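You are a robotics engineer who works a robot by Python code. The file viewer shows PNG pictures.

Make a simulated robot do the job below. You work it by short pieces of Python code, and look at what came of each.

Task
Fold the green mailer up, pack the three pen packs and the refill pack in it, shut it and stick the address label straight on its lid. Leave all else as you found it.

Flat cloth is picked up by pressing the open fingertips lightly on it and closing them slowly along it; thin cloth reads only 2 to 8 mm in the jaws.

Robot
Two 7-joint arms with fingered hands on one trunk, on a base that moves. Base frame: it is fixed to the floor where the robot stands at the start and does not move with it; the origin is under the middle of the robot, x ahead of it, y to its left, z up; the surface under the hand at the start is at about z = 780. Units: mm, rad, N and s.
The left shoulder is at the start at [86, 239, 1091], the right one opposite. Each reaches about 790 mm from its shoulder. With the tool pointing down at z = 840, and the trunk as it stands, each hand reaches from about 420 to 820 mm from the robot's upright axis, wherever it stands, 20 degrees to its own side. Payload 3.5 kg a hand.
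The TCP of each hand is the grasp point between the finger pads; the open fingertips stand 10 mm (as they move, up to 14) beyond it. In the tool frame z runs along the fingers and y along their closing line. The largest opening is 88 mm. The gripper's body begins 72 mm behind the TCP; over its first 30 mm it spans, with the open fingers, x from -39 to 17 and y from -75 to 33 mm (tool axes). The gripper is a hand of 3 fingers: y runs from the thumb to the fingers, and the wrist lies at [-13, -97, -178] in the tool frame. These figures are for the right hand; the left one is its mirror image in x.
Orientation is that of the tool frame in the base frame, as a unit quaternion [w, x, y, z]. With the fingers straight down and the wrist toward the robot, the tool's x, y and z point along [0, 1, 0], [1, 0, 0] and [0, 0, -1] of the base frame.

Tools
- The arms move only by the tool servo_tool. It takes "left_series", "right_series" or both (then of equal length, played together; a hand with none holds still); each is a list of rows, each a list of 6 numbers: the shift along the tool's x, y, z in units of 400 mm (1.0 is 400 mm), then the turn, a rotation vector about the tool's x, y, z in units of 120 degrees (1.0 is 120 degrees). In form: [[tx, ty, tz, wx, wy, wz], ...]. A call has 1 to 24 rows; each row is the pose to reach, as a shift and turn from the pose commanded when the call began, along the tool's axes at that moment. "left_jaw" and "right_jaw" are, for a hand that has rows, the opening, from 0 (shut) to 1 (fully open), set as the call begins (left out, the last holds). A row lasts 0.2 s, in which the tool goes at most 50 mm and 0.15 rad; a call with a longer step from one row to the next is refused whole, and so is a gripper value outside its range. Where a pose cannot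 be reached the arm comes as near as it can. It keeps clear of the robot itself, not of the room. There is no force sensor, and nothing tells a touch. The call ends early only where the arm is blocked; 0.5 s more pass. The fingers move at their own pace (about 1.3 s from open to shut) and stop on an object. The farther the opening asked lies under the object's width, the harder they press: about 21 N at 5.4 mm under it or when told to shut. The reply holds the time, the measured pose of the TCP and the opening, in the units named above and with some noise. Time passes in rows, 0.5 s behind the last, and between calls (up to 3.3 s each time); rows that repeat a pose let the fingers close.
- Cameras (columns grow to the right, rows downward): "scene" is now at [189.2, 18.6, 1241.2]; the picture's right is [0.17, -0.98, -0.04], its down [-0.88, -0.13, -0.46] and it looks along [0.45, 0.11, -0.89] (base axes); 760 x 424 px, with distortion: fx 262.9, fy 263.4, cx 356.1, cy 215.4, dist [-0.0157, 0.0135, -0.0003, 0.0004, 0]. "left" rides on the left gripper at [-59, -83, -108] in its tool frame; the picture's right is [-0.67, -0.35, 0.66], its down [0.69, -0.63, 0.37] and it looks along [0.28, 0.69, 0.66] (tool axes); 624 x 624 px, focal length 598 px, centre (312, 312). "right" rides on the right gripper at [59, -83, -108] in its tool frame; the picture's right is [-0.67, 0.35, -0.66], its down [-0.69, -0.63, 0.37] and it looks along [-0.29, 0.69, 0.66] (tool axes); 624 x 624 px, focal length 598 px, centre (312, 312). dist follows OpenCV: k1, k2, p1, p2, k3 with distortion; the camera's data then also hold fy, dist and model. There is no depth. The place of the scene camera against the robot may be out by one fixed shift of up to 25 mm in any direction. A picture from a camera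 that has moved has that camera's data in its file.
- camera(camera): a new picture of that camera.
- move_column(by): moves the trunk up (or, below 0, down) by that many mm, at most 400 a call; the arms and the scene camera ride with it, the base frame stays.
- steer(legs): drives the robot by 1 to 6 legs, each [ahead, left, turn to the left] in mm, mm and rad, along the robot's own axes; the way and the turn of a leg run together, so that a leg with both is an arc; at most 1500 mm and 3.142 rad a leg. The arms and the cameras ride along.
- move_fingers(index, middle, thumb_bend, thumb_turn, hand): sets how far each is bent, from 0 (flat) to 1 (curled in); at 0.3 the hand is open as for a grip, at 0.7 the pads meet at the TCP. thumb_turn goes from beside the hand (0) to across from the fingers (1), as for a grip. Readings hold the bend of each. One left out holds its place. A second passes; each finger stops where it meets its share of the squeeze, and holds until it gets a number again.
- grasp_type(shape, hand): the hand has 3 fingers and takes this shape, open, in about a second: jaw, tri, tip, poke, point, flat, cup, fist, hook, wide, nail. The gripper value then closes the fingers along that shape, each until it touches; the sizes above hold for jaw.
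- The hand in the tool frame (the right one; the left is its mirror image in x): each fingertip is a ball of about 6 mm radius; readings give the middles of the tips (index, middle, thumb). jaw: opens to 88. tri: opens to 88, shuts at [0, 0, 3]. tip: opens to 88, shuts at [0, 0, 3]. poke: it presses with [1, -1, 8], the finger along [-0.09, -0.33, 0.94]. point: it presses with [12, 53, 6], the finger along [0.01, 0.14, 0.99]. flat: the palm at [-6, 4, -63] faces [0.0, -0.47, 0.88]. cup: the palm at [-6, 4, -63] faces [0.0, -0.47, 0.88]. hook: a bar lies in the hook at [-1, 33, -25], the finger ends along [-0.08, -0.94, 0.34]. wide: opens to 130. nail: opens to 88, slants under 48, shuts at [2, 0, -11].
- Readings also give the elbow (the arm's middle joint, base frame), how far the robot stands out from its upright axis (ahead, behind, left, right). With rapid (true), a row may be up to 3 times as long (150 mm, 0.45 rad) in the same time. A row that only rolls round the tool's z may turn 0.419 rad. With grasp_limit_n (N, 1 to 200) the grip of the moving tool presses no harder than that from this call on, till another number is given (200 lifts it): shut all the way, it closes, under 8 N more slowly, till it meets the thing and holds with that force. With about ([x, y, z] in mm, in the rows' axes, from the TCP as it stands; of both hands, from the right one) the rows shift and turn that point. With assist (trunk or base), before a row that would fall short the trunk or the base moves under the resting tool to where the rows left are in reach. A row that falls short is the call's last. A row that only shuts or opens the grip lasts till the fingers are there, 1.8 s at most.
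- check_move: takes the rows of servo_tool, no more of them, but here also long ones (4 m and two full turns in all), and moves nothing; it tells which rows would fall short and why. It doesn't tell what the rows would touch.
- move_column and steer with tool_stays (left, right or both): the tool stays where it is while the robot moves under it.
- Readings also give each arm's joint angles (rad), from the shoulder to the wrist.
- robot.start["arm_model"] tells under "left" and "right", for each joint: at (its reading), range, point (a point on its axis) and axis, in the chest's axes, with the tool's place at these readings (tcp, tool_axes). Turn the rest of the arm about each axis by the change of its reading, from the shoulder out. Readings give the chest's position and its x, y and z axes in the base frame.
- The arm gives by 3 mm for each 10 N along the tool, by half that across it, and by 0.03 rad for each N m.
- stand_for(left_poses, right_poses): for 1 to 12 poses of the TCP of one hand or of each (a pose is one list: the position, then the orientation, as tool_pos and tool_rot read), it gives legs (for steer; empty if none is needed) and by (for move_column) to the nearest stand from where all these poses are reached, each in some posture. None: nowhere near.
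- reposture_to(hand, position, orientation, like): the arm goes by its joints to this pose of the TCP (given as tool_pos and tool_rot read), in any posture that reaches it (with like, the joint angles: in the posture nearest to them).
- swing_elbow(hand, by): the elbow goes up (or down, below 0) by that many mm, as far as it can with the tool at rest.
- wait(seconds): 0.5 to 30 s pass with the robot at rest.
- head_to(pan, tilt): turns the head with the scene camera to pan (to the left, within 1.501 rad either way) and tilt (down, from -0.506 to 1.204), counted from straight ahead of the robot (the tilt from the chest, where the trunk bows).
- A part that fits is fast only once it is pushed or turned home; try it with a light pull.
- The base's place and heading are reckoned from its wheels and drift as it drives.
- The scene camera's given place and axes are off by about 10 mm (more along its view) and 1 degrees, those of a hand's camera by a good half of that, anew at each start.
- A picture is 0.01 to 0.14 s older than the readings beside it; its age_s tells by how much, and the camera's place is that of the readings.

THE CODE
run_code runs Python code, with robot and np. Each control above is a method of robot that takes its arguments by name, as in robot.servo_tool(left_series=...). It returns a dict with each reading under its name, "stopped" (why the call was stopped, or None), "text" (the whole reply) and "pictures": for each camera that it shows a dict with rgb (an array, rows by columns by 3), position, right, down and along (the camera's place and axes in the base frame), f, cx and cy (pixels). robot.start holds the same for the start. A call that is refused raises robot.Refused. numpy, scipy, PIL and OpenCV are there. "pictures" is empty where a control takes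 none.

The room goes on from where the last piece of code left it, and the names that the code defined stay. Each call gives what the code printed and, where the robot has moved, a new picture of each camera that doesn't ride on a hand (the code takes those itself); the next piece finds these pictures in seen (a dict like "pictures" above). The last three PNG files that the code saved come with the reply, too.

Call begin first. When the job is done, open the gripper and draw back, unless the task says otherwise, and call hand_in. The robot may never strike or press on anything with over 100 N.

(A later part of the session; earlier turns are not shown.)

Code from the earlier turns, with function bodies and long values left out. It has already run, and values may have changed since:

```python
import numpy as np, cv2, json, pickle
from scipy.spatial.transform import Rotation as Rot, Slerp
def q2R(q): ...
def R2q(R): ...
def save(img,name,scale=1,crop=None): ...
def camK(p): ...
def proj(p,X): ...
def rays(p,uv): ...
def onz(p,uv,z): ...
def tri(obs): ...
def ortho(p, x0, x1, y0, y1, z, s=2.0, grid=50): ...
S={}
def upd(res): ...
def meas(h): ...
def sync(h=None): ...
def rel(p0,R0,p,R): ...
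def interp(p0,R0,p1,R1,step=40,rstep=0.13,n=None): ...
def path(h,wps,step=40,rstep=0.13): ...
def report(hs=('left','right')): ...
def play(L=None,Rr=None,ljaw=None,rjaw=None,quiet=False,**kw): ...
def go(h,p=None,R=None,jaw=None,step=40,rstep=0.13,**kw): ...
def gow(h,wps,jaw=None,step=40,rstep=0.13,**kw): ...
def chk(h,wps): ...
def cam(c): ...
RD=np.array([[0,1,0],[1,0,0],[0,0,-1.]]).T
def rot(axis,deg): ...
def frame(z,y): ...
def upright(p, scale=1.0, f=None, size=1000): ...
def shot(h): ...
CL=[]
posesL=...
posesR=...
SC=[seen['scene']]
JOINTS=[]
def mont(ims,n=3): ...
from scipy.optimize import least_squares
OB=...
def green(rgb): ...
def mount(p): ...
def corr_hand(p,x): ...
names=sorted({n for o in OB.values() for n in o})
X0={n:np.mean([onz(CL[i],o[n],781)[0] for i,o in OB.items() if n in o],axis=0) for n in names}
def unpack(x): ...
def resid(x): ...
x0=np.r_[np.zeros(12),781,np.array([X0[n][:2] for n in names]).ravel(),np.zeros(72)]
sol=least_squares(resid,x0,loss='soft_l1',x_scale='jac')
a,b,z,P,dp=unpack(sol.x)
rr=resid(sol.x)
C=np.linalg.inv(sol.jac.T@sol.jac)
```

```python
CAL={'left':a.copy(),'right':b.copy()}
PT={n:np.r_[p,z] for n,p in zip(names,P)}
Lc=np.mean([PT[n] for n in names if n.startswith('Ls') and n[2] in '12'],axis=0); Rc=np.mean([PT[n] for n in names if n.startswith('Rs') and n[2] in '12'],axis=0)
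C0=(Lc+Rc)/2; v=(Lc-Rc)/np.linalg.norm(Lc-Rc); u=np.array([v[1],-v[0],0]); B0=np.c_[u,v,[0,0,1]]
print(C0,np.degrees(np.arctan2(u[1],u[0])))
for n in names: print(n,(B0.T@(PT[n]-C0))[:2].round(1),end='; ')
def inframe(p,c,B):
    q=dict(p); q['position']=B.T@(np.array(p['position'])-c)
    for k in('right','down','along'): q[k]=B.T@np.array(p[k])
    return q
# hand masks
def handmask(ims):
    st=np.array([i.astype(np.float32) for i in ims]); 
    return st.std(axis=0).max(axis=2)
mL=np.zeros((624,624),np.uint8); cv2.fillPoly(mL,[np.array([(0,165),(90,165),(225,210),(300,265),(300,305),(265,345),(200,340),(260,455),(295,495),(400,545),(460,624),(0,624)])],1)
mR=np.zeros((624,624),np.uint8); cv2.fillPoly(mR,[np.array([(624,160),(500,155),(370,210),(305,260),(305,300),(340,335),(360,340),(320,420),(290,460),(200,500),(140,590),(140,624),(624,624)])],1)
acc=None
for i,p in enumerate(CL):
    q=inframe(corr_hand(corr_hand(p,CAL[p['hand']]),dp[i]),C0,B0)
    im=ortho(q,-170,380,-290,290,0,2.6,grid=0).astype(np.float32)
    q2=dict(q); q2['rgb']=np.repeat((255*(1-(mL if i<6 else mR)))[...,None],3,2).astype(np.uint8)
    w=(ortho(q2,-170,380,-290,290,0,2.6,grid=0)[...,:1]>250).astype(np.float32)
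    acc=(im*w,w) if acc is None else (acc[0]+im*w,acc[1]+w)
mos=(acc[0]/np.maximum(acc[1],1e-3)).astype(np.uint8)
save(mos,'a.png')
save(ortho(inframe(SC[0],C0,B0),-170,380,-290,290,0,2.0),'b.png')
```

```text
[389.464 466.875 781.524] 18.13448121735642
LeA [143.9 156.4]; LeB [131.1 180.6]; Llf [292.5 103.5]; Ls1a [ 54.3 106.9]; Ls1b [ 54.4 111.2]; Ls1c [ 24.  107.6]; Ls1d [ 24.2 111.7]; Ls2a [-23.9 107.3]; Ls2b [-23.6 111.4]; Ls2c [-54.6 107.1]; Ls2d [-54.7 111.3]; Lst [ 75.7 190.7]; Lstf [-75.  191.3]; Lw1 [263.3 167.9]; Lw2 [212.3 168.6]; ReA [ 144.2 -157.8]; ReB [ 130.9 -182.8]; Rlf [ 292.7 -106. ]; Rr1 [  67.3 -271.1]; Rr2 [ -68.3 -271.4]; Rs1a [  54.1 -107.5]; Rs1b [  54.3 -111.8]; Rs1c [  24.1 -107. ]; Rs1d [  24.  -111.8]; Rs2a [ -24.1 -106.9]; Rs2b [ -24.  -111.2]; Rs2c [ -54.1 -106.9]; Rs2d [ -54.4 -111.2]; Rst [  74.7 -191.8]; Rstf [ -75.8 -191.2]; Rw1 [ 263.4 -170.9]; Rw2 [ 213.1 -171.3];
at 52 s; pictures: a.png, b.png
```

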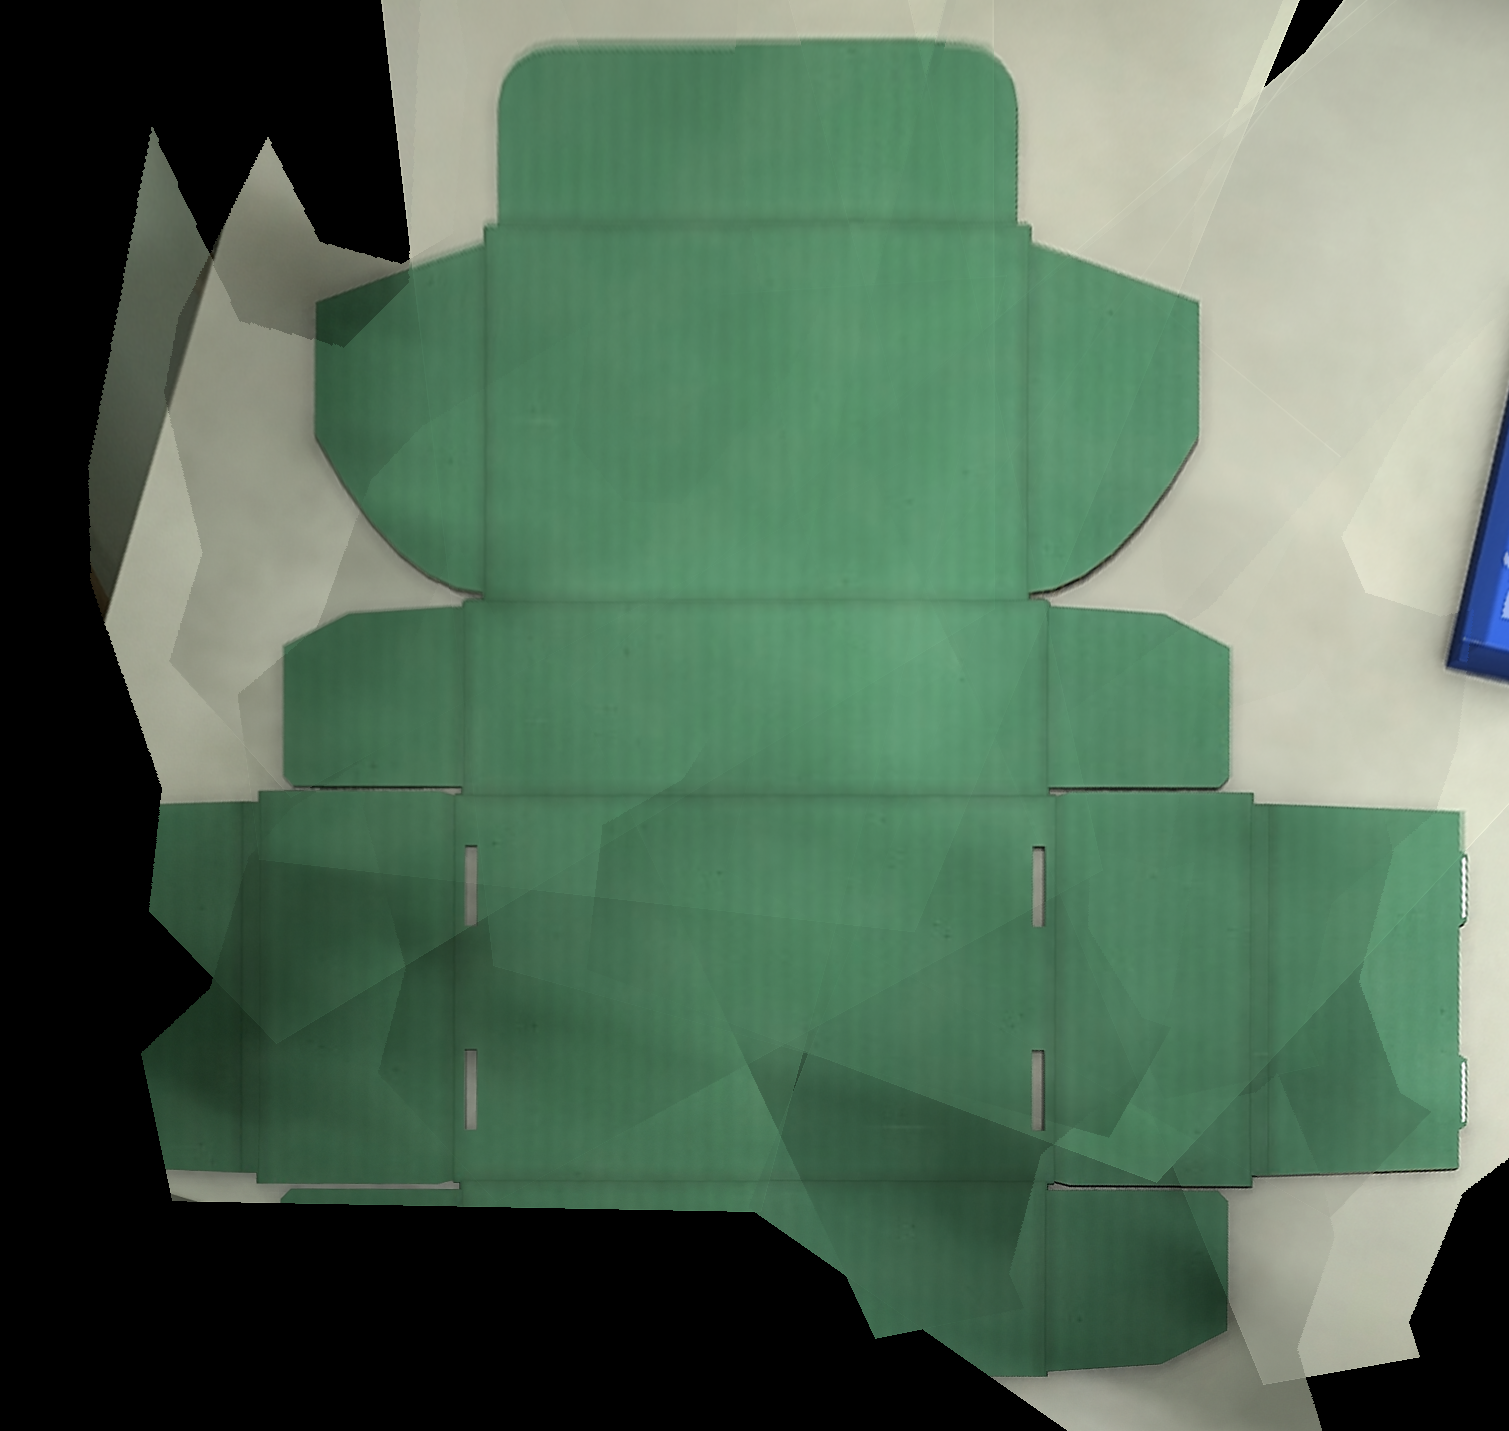

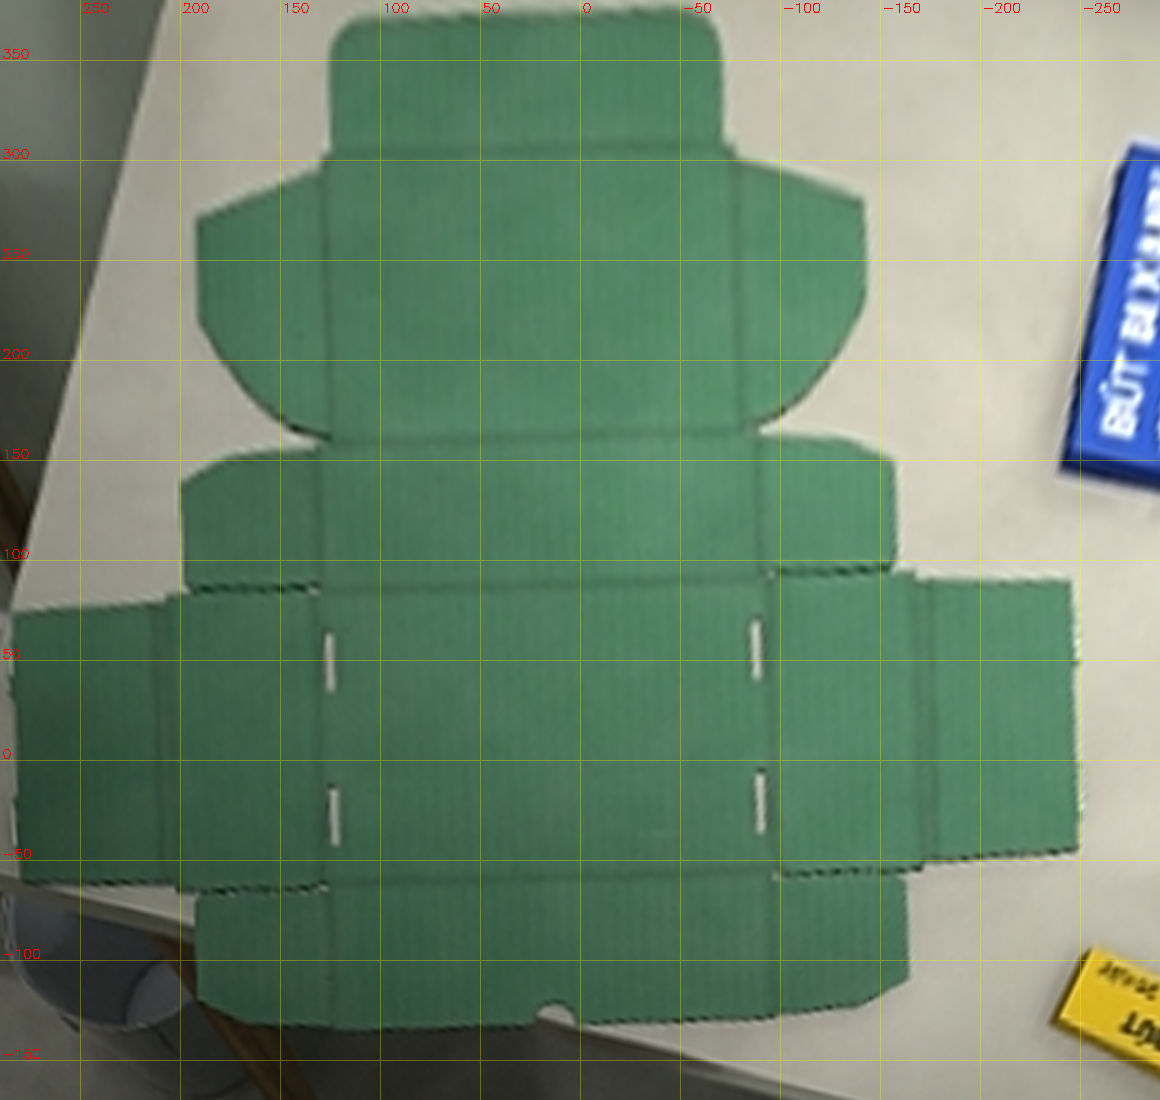

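```python
lib3=r'''
from scipy.optimize import least_squares
from scipy.ndimage import map_coordinates
def mir(P,su=1,sv=1): return [(a*su,b*sv) for a,b in P]
ear=[(77,112.3),(77,178),(81,181.7),(131,181.7),(144,157),(147,112.3)]
wing=[(151,104.6),(152.5,113),(158,126),(168,139),(180,149.5),(196,160.5),(212.5,169.7),(263.3,169.7),(286,104.6)]
so=[(-75,115.7),(-75,191.3),(75,191.3),(75,115.7)]
stp=[(-71,191.3),(-71,197.5),(71,197.5),(71,191.3)]
si=[(-71,197.5),(-68,271.3),(-53,271.3),(-52,274.3),(-26,274.3),(-25,271.3),(25,271.3),(26,274.3),(52,274.3),(53,271.3),(68,271.3),(71,197.5)]
tuck=[(294.5,99.7),(344,99.7),(354,97),(361.3,89.7),(364,79.7),(364,-79.7),(361.3,-89.7),(354,-97),(344,-99.7),(294.5,-99.7)]
PAN={'base':(None,None,None,[(-74.3,-115.7),(-74.3,115.7),(74.3,115.7),(74.3,-115.7)]),
'F':('base',(-74.3,0),(0,1,0),[(-74.3,-112.3),(-149.5,-112.3),(-149.5,-10),(-143,-7),(-140,0),(-143,7),(-149.5,10),(-149.5,112.3),(-74.3,112.3)]),
'B':('base',(74.3,0),(0,-1,0),[(74.3,-112.3),(149.3,-112.3),(149.3,112.3),(74.3,112.3)]),
'FL':('F',(0,112.3),(1,0,0),mir(ear,-1,1)),'FR':('F',(0,-112.3),(-1,0,0),mir(ear,-1,-1)),
'BL':('B',(0,112.3),(1,0,0),ear),'BR':('B',(0,-112.3),(-1,0,0),mir(ear,1,-1)),
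'lid':('B',(149.3,0),(0,-1,0),[(149.3,-104.6),(294.5,-104.6),(294.5,104.6),(149.3,104.6)]),
'WL':('lid',(0,104.6),(1,0,0),wing),'WR':('lid',(0,-104.6),(-1,0,0),mir(wing,1,-1)),
'T':('lid',(294.5,0),(0,-1,0),tuck),
'SL':('base',(0,115.7),(1,0,0),so),'SR':('base',(0,-115.7),(-1,0,0),mir(so,1,-1)),
'TL':('SL',(0,191.3),(1,0,0),stp),'TR':('SR',(0,-191.3),(-1,0,0),mir(stp,1,-1)),
'IL':('TL',(0,197.5),(1,0,0),si),'IR':('TR',(0,-197.5),(-1,0,0),mir(si,1,-1))}
SLOTS=[mir([(24,107),(54.4,107),(54.4,111.4),(24,111.4)],a,b) for a in(1,-1) for b in(1,-1)]
def boxT(st):
    T=np.eye(4); T[:3,:3]=rot('z',st['yaw'])@rot('y',st.get('pitch',0))@rot('x',st.get('roll',0)); T[:3,3]=[st['x'],st['y'],st['z']]; return T
def panT(st,n):
    par,h,ax,_=PAN[n]
    if par is None: return boxT(st)
    T=np.eye(4); R=rot(ax,st.get(n,0)); h=np.array([h[0],h[1],0.]); T[:3,:3]=R; T[:3,3]=h-R@h
    return panT(st,par)@T
def pp(st,n,u,v,w=0):
    return (panT(st,n)@np.array([u,v,w,1.]))[:3]
def poly(st,n,P=None):
    P=np.array(PAN[n][3] if P is None else P,float); T=panT(st,n)
    return P@T[:3,:2].T+T[:3,3]
def draw(p,st,scale=2,crop=None,col=(255,0,0),pts=None,pans=None):
    im=cv2.resize(p['rgb'],None,fx=scale,fy=scale,interpolation=cv2.INTER_CUBIC); ov=im.copy()
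    K,d,R,c=camK(p)
    if st is not None:
      for Q in [poly(st,n) for n in (pans or PAN)]+[poly(st,'base',s) for s in SLOTS]:
        Q=np.vstack([np.linspace(a,b,8) for a,b in zip(Q,np.roll(Q,-1,0))])
        Y=(Q-c)@R.T; ok=(Y[:,2]>10)&(np.hypot(Y[:,0],Y[:,1])<2.2*Y[:,2])
        uv=(proj(p,Q)+0.5)*scale-0.5
        for i in range(len(Q)-1):
            if ok[i] and ok[i+1]: cv2.line(ov,tuple(int(x) for x in np.round(uv[i]*8)),tuple(int(x) for x in np.round(uv[i+1]*8)),col,1,cv2.LINE_AA,3)
    if pts is not None:
        for q in (proj(p,pts)+0.5)*scale-0.5:
            if np.abs(q).max()<1e4: cv2.circle(ov,(int(q[0]),int(q[1])),3,(255,255,0),-1)
    im=cv2.addWeighted(im,0.35,ov,0.65,0)
    if crop is not None:
        x0,y0,x1,y1=[int(c*scale) for c in crop]; im=im[y0:y1,x0:x1]
    return im
def greenness(rgb):
    f=rgb.astype(np.float32)+4; return np.log(f[...,1]/f[...,0])
def find_edges(p,A,B,inward,rng=6,step=4,G=None,thr=0.12):
    # samples along 3D segment A-B; returns (t, pixel) of the green / not green step
    if G is None: G=greenness(p['rgb'])
    n=max(2,int(np.linalg.norm(B-A)/step)); ts=(np.arange(n)+0.5)/n; out=[]
    X=A+np.outer(ts,B-A); K,d,R,c=camK(p)
    if ((X-c)@R[2]).min()<10: return out
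    uv=proj(p,X); tg=proj(p,X+(B-A)*0.01)-uv; iw=proj(p,X+inward)-uv
    for t,q,g,w in zip(ts,uv,tg,iw):
        if not(rng+1<q[0]<G.shape[1]-rng-2 and rng+1<q[1]<G.shape[0]-rng-2): continue
        nn=np.array([-g[1],g[0]]);nn/=np.linalg.norm(nn)+1e-9
        if nn@w<0: nn=-nn
        s=np.arange(-rng,rng+.01,.25); val=map_coordinates(G,[q[1]+s*nn[1],q[0]+s*nn[0]],order=1)
        dv=val[6:]-val[:-6]; k=np.argmax(dv)
        if dv[k]<thr or k in(0,len(dv)-1): continue
        lo,hi=max(0,k-4),min(len(dv),k+5); w_=np.maximum(dv[lo:hi]-0.5*dv[k],0)
        s0=(w_*s[3:-3][lo:hi]).sum()/w_.sum()
        out.append((t,q+s0*nn,nn))
    return out
def corr_hand(p,x):
    K,d,R,c=camK(p)
    R2=Rot.from_rotvec(x[3:6]).as_matrix()@R
    q=dict(p); q['position']=c+R.T@x[:3]; q['right'],q['down'],q['along']=R2
    return q
def corr_scene(p,x):
    q=corr_hand(p,x[:6]); q['position']=q['position']+x[6:9]; return q
def inframe(p,c,B):
    q=dict(p); q['position']=B.T@(np.array(p['position'])-c)
    for k in('right','down','along'): q[k]=B.T@np.array(p[k])
    return q
def mont(ims,n=3):
    ims=list(ims)
    while len(ims)%n: ims.append(np.zeros_like(ims[0]))
    return np.vstack([np.hstack(ims[i:i+n]) for i in range(0,len(ims),n)])
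'''
open('lib3.py','w').write(lib3); exec(lib3)
BX=dict(x=C0[0],y=C0[1],z=C0[2],yaw=18.13)
SC=[]
for pan,tilt in [(0.1,0.8),(0.5,0.6),(-0.4,0.7),(0.3,1.1),(-0.1,0.45)]:
    upd(robot.head_to(pan=pan,tilt=tilt)); upd(robot.wait(seconds=0.5)); p=cam('scene'); p['S']=dict(S); SC.append(p)
upd(robot.head_to(pan=0.05,tilt=0.8))
save(mont([draw(p,BX,1.2) for p in SC],2),'a.png')
```

```text
at 62 s; pictures: scene, a.png
```

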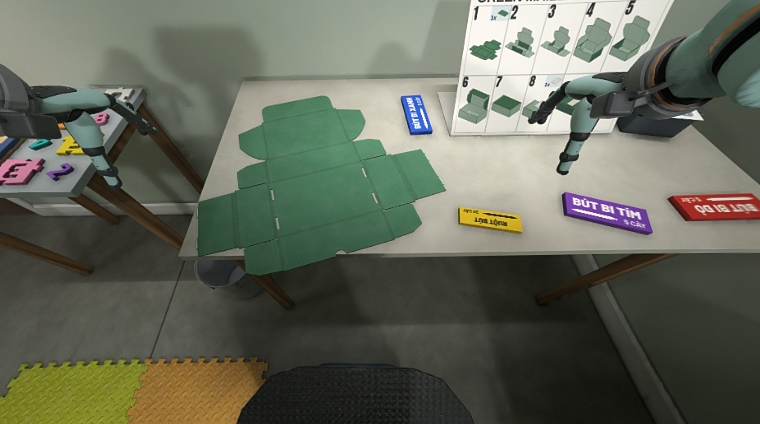

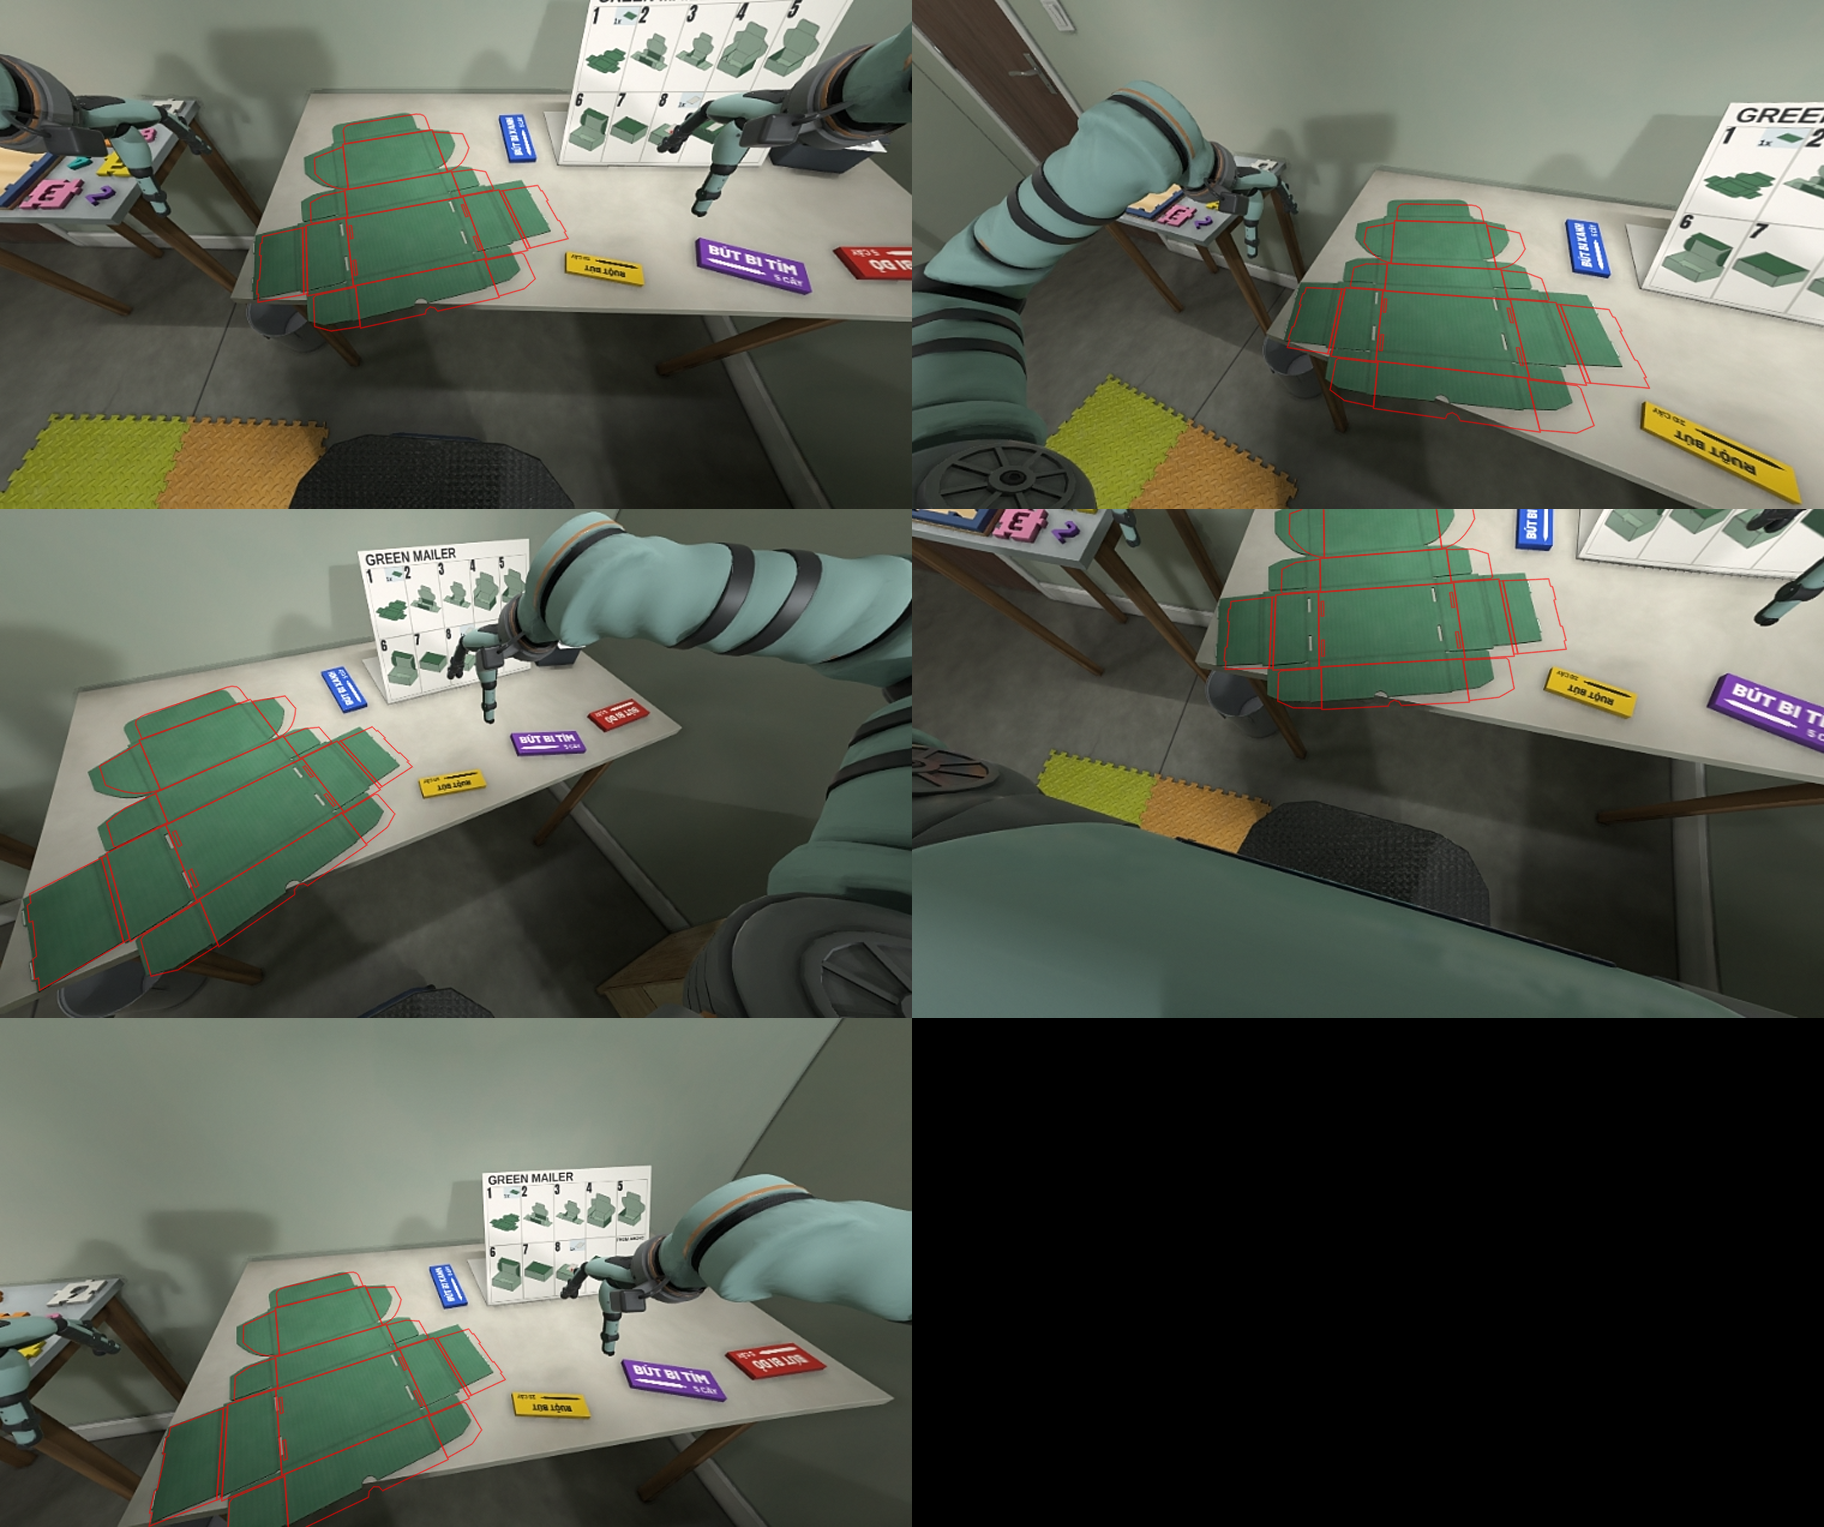

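```python
# outer outline edges: (panel, index of first vertex)
OUT={'T':range(0,9),'WL':range(3,8),'WR':range(3,8),'BL':[2,3],'BR':[2,3],'FL':[2,3,4],'FR':[2,3,4],'F':[1,6],'IL':[0,5,10],'IR':[0,5,10]}
def gather(p,st,rng,out=OUT,step=5):
    G=greenness(p['rgb']); E=[]
    for n,idx in out.items():
        Q=poly(st,n); cen=Q.mean(0)
        for i in idx:
            A,B=Q[i],Q[(i+1)%len(Q)]
            inw=cen-(A+B)/2; inw-=(B-A)*(inw@(B-A))/((B-A)@(B-A)); inw/=np.linalg.norm(inw)
            for t,q,nn in find_edges(p,A,B,inw,rng,step,G): E.append((n,i,t,q,nn))
    return E
def eres(p,st,E):
    if not E: return np.zeros(0)
    Qs={n:poly(st,n) for n in {e[0] for e in E}}
    X=np.array([Qs[n][i]*(1-t)+Qs[n][(i+1)%len(Qs[n])]*t for n,i,t,_,_ in E])
    return ((proj(p,X)-np.array([e[3] for e in E]))*np.array([e[4] for e in E])).sum(1)
xs=np.r_[np.zeros(6),-10,-15,15.]
for rng in (22,14,8,4,3):
    Es=[gather(corr_scene(p,xs),BX,rng) for p in SC]
    f=lambda x: np.concatenate([eres(corr_scene(p,x),BX,E) for p,E in zip(SC,Es)]+[x/np.array([10,10,15,.02,.02,.02,20,20,20])])
    s=least_squares(f,xs,loss='soft_l1',f_scale=0.5,x_scale='jac'); xs=s.x
    r=f(xs); print(rng,xs,len(r),np.median(np.abs(r)),np.sqrt(np.mean(r**2)))
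print(np.sqrt(np.diag(np.linalg.inv(s.jac.T@s.jac))))
def tips(h,Sx=None):
    Sx=Sx or S
    return np.array(Sx[h+'_tool_pos'])+np.array(Sx[h+'_fingertips'])@q2R(Sx[h+'_tool_rot']).T
save(mont([draw(corr_scene(p,xs),BX,1.2,pts=np.vstack([tips('left',p['S']),tips('right',p['S'])])) for p in SC[:4]],2),'a.png')
```

```text
22 [ -2.254   3.976  -5.796   0.007  -0.018  -0.025  -7.848 -12.17   10.932] 1380 0.29007985983517526 2.5136483598027217
14 [ -1.477   3.43   -5.81    0.008  -0.018  -0.026  -7.847 -11.807  11.062] 1439 0.2436998760194785 0.4499073407316741
8 [ -1.463   3.554  -5.743   0.008  -0.018  -0.026  -7.786 -11.761  11.151] 1453 0.24570354389901175 0.3953794685933673
4 [ -1.469   3.695  -5.704   0.008  -0.018  -0.026  -7.702 -11.793  11.204] 1465 0.24641098168988423 0.3803509864972447
3 [ -1.493   3.681  -5.713   0.008  -0.018  -0.026  -7.713 -11.788  11.222] 1465 0.2453151469197897 0.37598784102600113
[0.529 0.797 0.424 0.001 0.001 0.    0.497 0.549 0.739]
at 62 s; pictures: a.png
```

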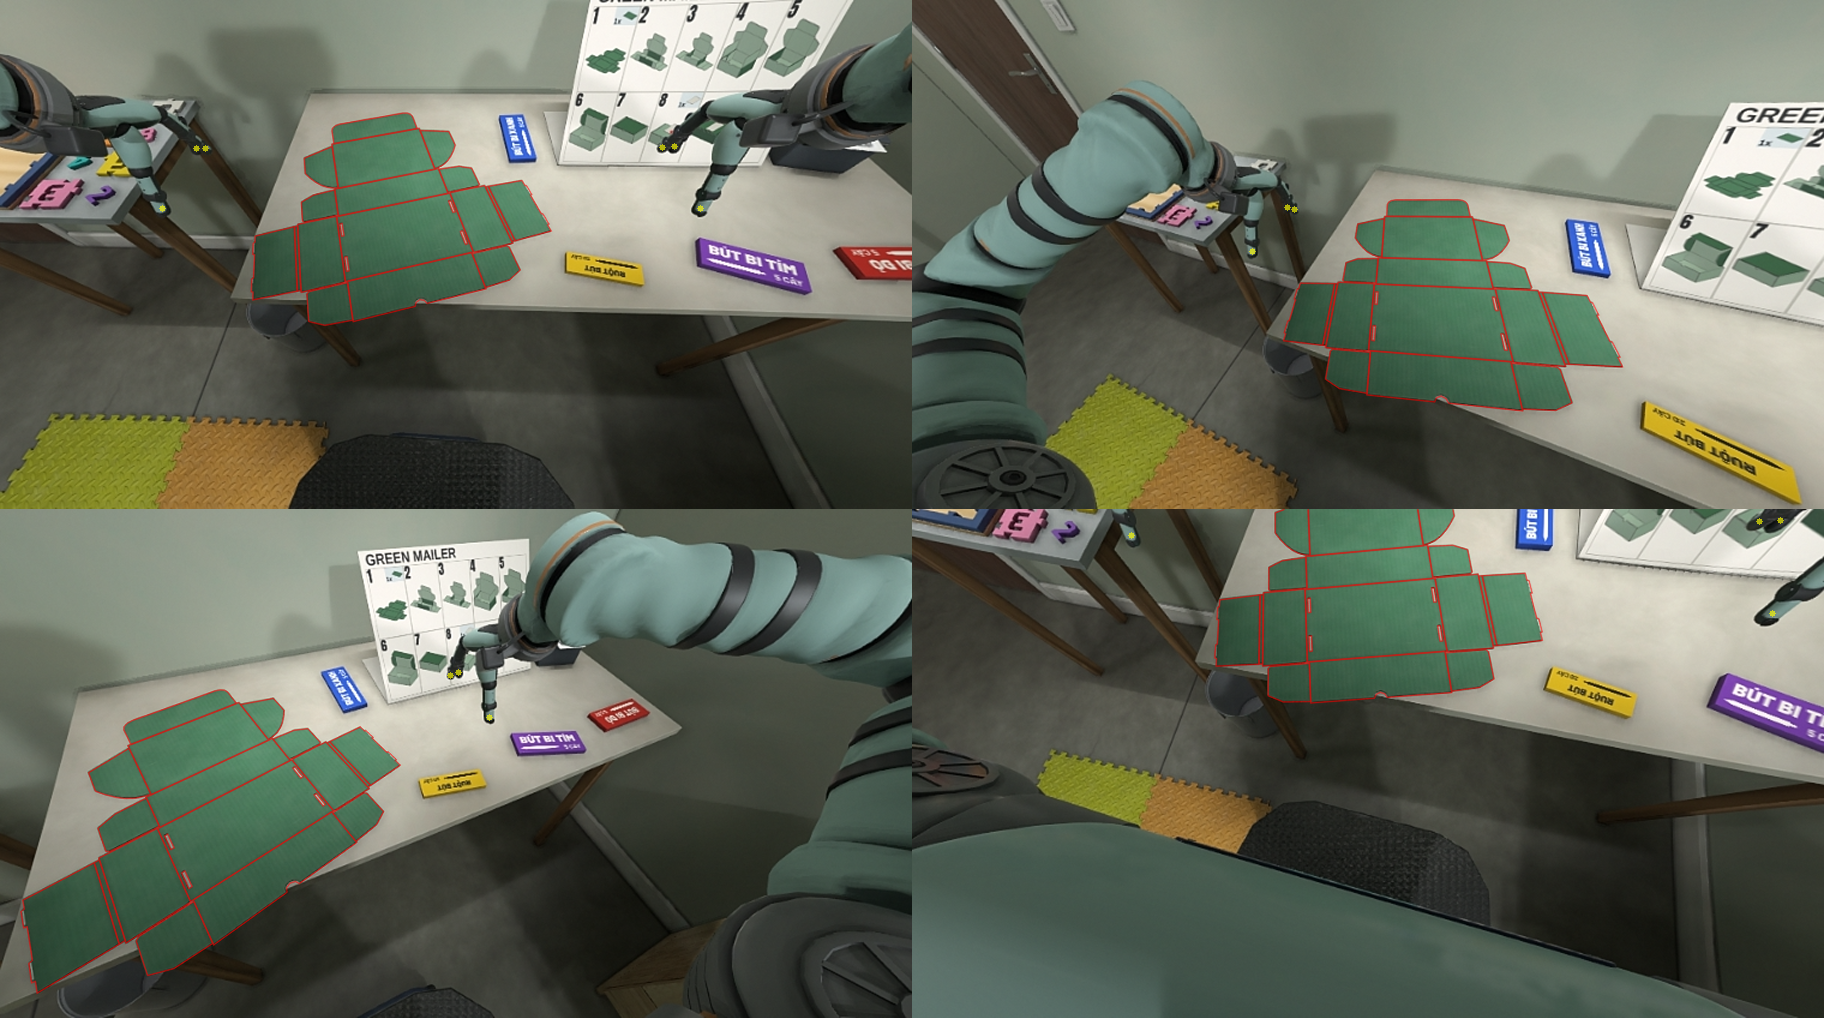

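```python
CAL['scene']=xs.copy()
lib4=r'''
def C(c):
    p=cam(c)
    return corr_scene(p,CAL['scene']) if c=='scene' else corr_hand(p,CAL[c])
def tips(h,Sx=None):
    Sx=Sx or S
    return np.array(Sx[h+'_tool_pos'])+np.array(Sx[h+'_fingertips'])@q2R(Sx[h+'_tool_rot']).T
def fing(h,**k): return upd(robot.move_fingers(hand=h,**k))
def shape(h,s): return upd(robot.grasp_type(shape=s,hand=h))
def wait(t=0.5): return upd(robot.wait(seconds=t))
def head(pan,tilt): return upd(robot.head_to(pan=pan,tilt=tilt))
'''
open('lib4.py','w').write(lib4); exec(lib4)
pickle.dump(CAL,open('cal.pkl','wb'))
save(ortho(corr_scene(SC[0],xs),200,900,-300,800,780,1.4),'o.png')
SCENE0=[corr_scene(p,xs) for p in SC]
go('right',[330,300,1000],rot('z',90)@RD)
head(0,0.6)
FK=[]
ims=[]
for b in [0,0.15,0.3,0.45,0.6,0.7,0.85,1.0]:
    fing('right',index=b,middle=b,thumb_bend=0.0 if b>0.75 else b,thumb_turn=1.0); wait(0.6)
    print(b,S['right_bend'],S['right_fingertips'],S['right_finger_gap'])
    p=C('scene'); p['S']=dict(S); FK.append(p)
uv=proj(FK[0],meas('right')[0])[0]; print(uv)
x0,y0=int(uv[0]-90),int(uv[1]-150)
save(mont([draw(p,None,2.2,crop=(x0,y0,x0+200,y0+200),pts=tips('right',p['S'])) for p in FK],4),'a.png')
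```

```text
right pos [ 329.1  297.5 1001.2] err [-0.9 -2.5  1.2] rerr [ 0.     0.002 -0.002] gap 87.7 t 65.5
0 [0.06, 0.01, 0.04, 0.95] [[9.0, 75.7, -16.4], [-9.4, 88.0, -16.0], [0.6, -65.5, -4.6]] 126.6
0.15 [0.14, 0.15, 0.14, 1.0] [[7.5, 67.6, -6.1], [-9.1, 71.4, -3.2], [-0.7, -60.1, -3.4]] 112.9
0.3 [0.31, 0.3, 0.34, 0.97] [[5.0, 49.3, 1.3], [-9.0, 50.6, 4.1], [0.3, -50.4, 0.9]] 84.6
0.45 [0.45, 0.45, 0.45, 0.99] [[6.1, 32.9, 4.4], [-9.3, 33.3, 2.7], [0.0, -33.7, 2.3]] 52.8
0.6 [0.6, 0.6, 0.6, 1.0] [[5.2, 17.3, 3.5], [-9.9, 17.8, 3.4], [0.3, -18.2, 3.2]] 20.1
0.7 [0.7, 0.7, 0.7, 1.0] [[5.2, 6.6, 3.6], [-8.9, 5.5, 2.7], [-0.4, -7.5, 2.9]] 0.0
0.85 [0.81, 0.84, 0.0, 0.95] [[4.0, -11.9, -12.6], [-7.6, -10.9, -22.4], [1.5, -65.5, -6.3]] 39.9
1.0 [0.93, 1.0, 0.0, 0.95] [[4.3, -13.0, -38.6], [-8.1, -6.3, -47.9], [1.5, -65.5, -6.3]] 46.6
[404.59  209.227]
at 80 s; pictures: scene, o.png, a.png
```

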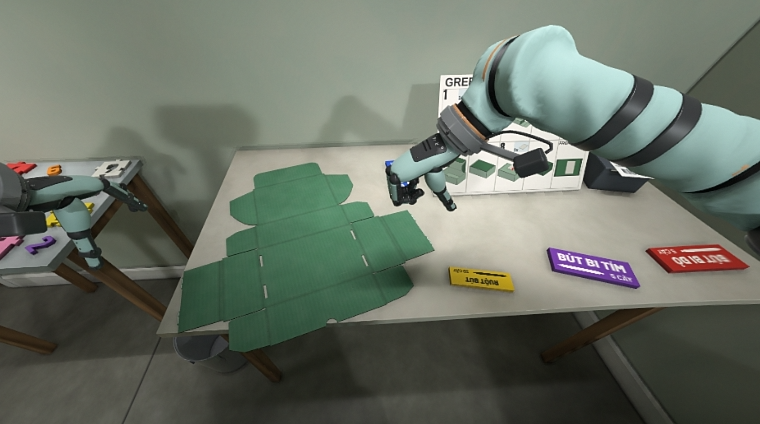

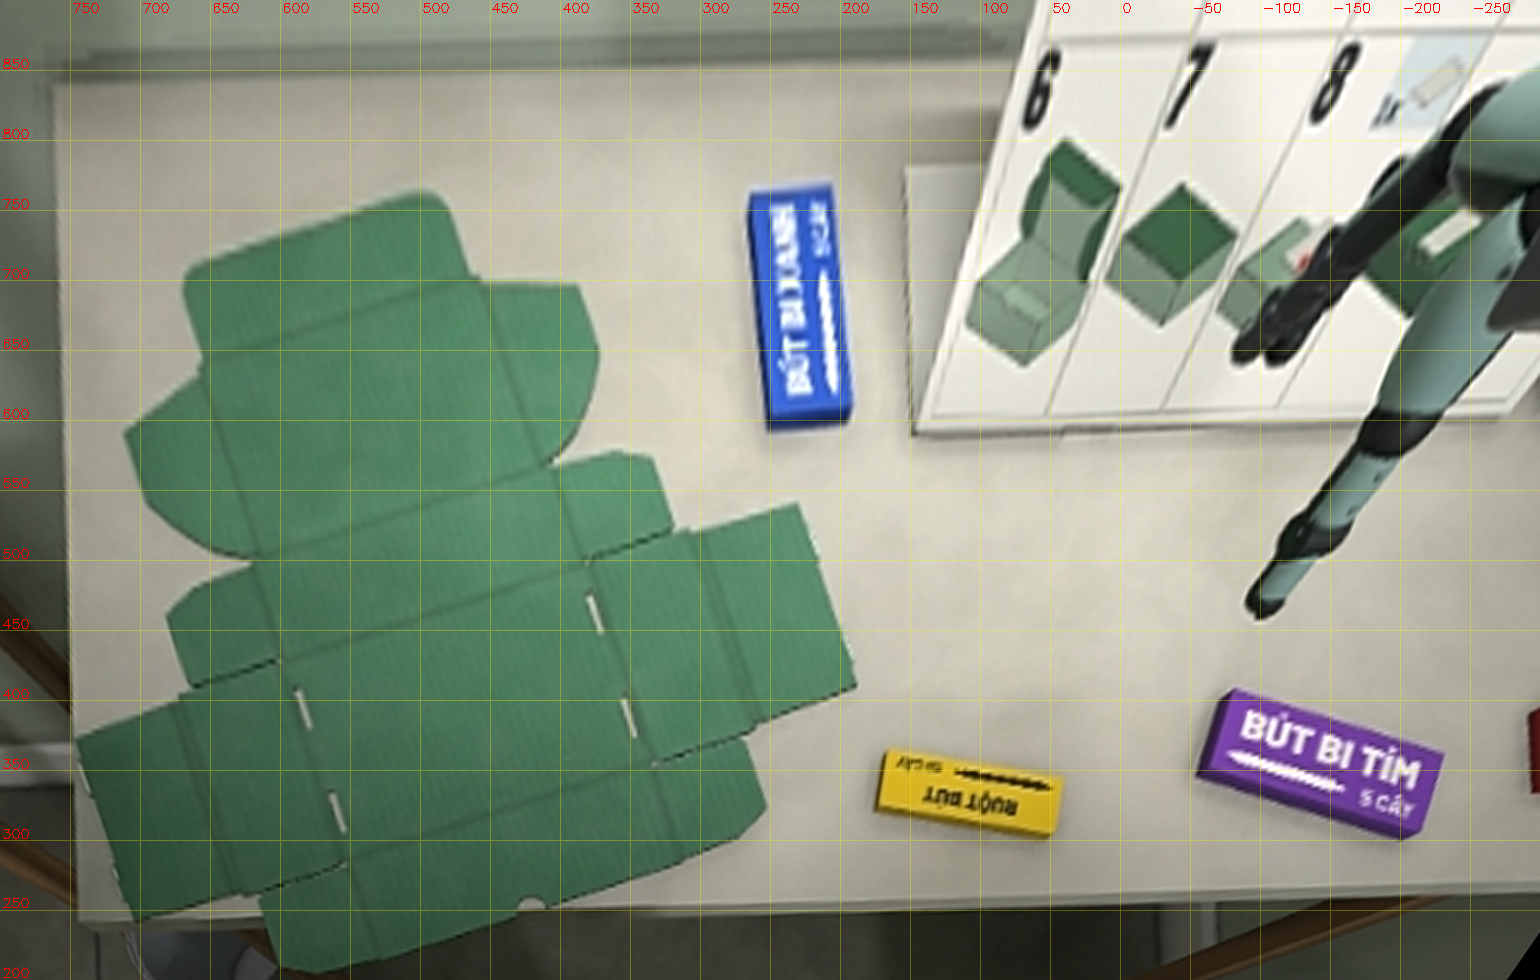

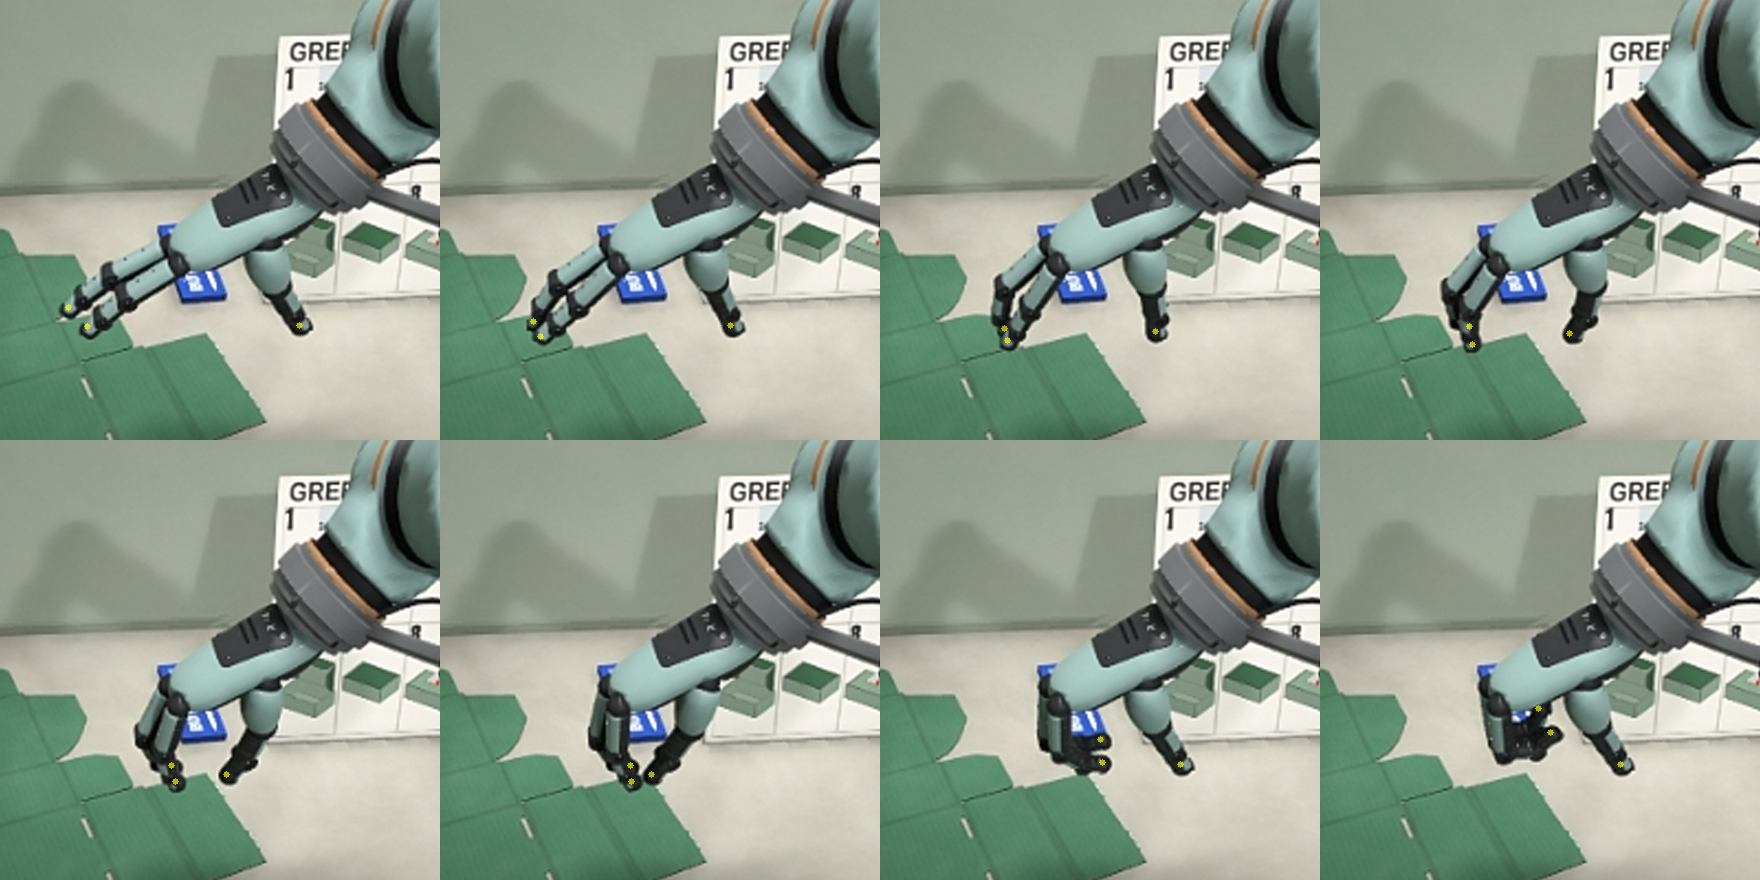

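```python
shape('right','jaw')
Rv=frame([0,0.67,-0.74],[1,0,0])
go('right',[330,400,890],Rv)
go('left',[380,580,1020],rot('z',-90)@RD)
def toolview(p,h,xoff=0,s=2.2):
    tp,tR=meas(h)
    B=np.c_[-tR[:,2],tR[:,1],tR[:,0]]   # up=-z, left=+y
    q=inframe(p,tp,B)
    return ortho(q,-30,150,-110,110,xoff,s,grid=20)
HV={}
def hv(name):
    wait(0.6); p=C('left'); HV[name]=(p,toolview(p,'right'),S['right_fingertips']); print(name,S['right_bend'],S['right_fingertips'],S['right_finger_gap'])
hv('jaw')
save(HV['jaw'][0]['rgb'],'a.png'); save(HV['jaw'][1],'b.png')
```

```text
right pos [329.8 398.4 891.1] err [-0.2 -1.6  1.1] rerr [0.003 0.001 0.002] gap 80.4 t 84.5
left pos [ 380.4  579.3 1020.5] err [ 0.4 -0.7  0.5] rerr [-0.002  0.002 -0.   ] gap 87.5 t 87.7
jaw [0.3, 0.3, 0.38, 0.97] [[5.2, 50.7, 1.1], [-8.6, 50.0, 4.7], [1.3, -49.2, 1.2]] 80.4
at 89 s; pictures: scene, a.png, b.png
```

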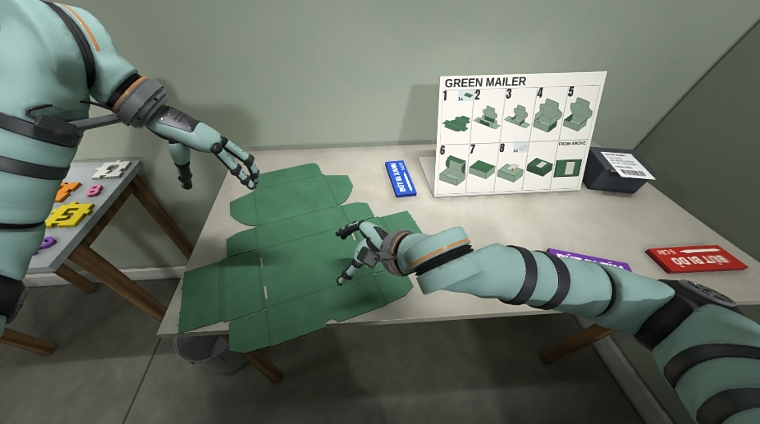

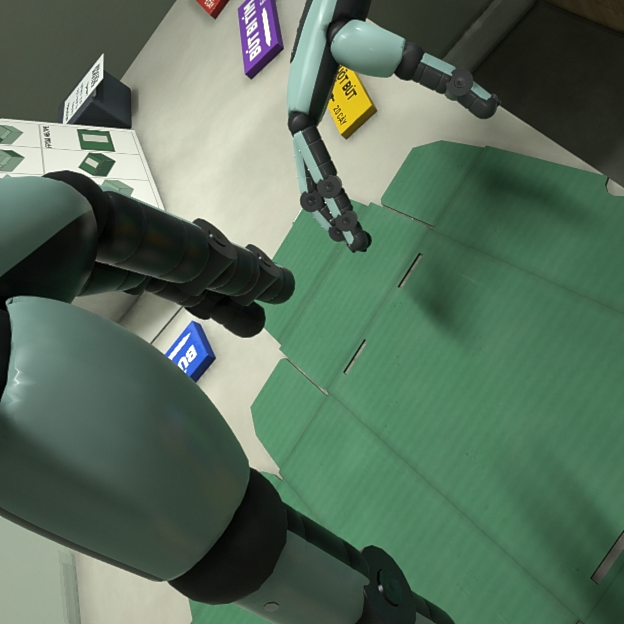

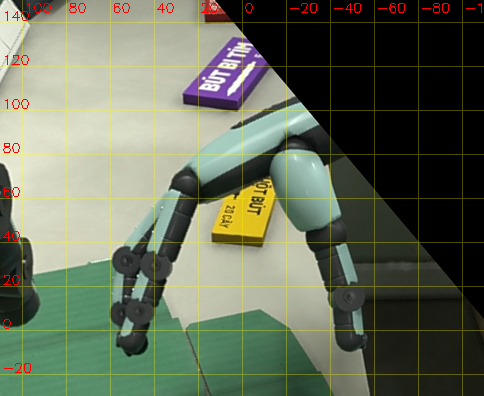

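```python
go('right',[315,465,885],Rv,jaw=1)
def toolview(p,h,xoff=0,s=2.8):
    tp,tR=meas(h)
    B=np.c_[-tR[:,2],tR[:,1],tR[:,0]]
    q=inframe(p,tp,B)
    return ortho(q,-25,125,-90,110,xoff,s,grid=20)
HV={}
hv('jaw')
go('right',jaw=0,quiet=True); hv('jaw0')
for s in ['wide','point','poke','flat','hook','fist']:
    shape('right',s); hv(s)
shape('right','tip'); go('right',jaw=0,quiet=True); hv('tip0')
save(mont([v[1] for v in HV.values()],3),'a.png')
HV1=HV; HV={}
shape('right','nail'); hv('nail')
for j in (0.6,0.45,0.3,0.15,0):
    go('right',jaw=j,quiet=True); hv('nail%g'%j)
save(mont([v[1] for v in HV.values()],3),'b.png')
save(HV['nail0.3'][0]['rgb'],'c.png',3,crop=(300,100,624,420))
```

```text
right pos [313.7 463.5 884.6] err [-1.3 -1.5 -0.4] rerr [0.    0.    0.003] gap 80.4 t 92.1
jaw [0.3, 0.3, 0.38, 0.97] [[5.2, 50.7, 1.1], [-8.6, 50.0, 4.7], [1.3, -49.2, 1.2]] 80.4
jaw0 [0.72, 0.72, 0.74, 1.0] [[4.8, -0.4, 1.8], [-10.0, 0.4, 2.0], [-2.1, 0.6, -0.4]] 0.0
wide [0.13, 0.15, 0.0, 1.0] [[5.0, 71.3, -12.3], [-8.7, 70.4, -11.6], [0.3, -70.7, -13.0]] 129.9
point [0.29, 1.0, 0.98, 0.87] [[12.4, 51.7, 0.2], [-7.5, -6.3, -47.6], [14.1, 26.1, -21.9]] 80.8
poke [0.71, 0.93, 1.0, 1.0] [[1.7, 1.3, 3.7], [-6.8, -3.9, -39.6], [5.3, -2.4, -34.9]] 0.1
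flat [0.0, 0.0, 0.7, 0.0] [[10.1, 81.3, -19.5], [-9.0, 89.0, -15.9], [33.6, 47.3, -38.9]] 0.0
hook [0.59, 0.52, 0.75, 0.13] [[7.3, 27.7, -13.4], [-8.8, 31.2, -8.2], [40.5, 40.5, -34.8]] 40.2
fist [1.0, 1.0, 0.85, 0.85] [[5.4, -3.8, -49.4], [-8.0, -5.3, -47.7], [15.6, 15.2, -15.9]] 80.7
tip0 [0.72, 0.95, 0.7, 1.0] [[3.0, -4.0, 1.1], [-6.8, -2.9, -43.4], [-6.0, 0.3, 1.1]] 0.1
nail [0.31, 0.93, 0.33, 0.97] [[-0.4, 49.5, 2.1], [-7.2, -3.3, -40.7], [0.1, -50.5, 1.0]] 82.2
nail0.6 [0.51, 0.93, 0.38, 1.0] [[-0.4, 32.1, -8.2], [-8.3, -3.1, -39.2], [0.6, -32.8, -8.9]] 53.2
nail0.45 [0.6, 0.93, 0.39, 1.0] [[0.7, 25.4, -10.4], [-8.3, -3.1, -39.2], [0.5, -25.9, -11.9]] 39.0
nail0.3 [0.69, 0.93, 0.5, 1.0] [[1.8, 19.0, -10.7], [-8.7, -2.6, -39.8], [1.2, -19.4, -10.8]] 27.0
nail0.15 [0.73, 0.93, 0.5, 1.0] [[1.5, 11.6, -9.1], [-7.1, -3.0, -39.5], [2.1, -14.0, -11.8]] 11.7
nail0 [0.77, 0.97, 0.55, 1.0] [[3.7, 2.0, -11.8], [-7.4, -2.6, -45.1], [1.9, -5.4, -12.6]] 0.0
at 126 s; pictures: scene, a.png, b.png, c.png
```

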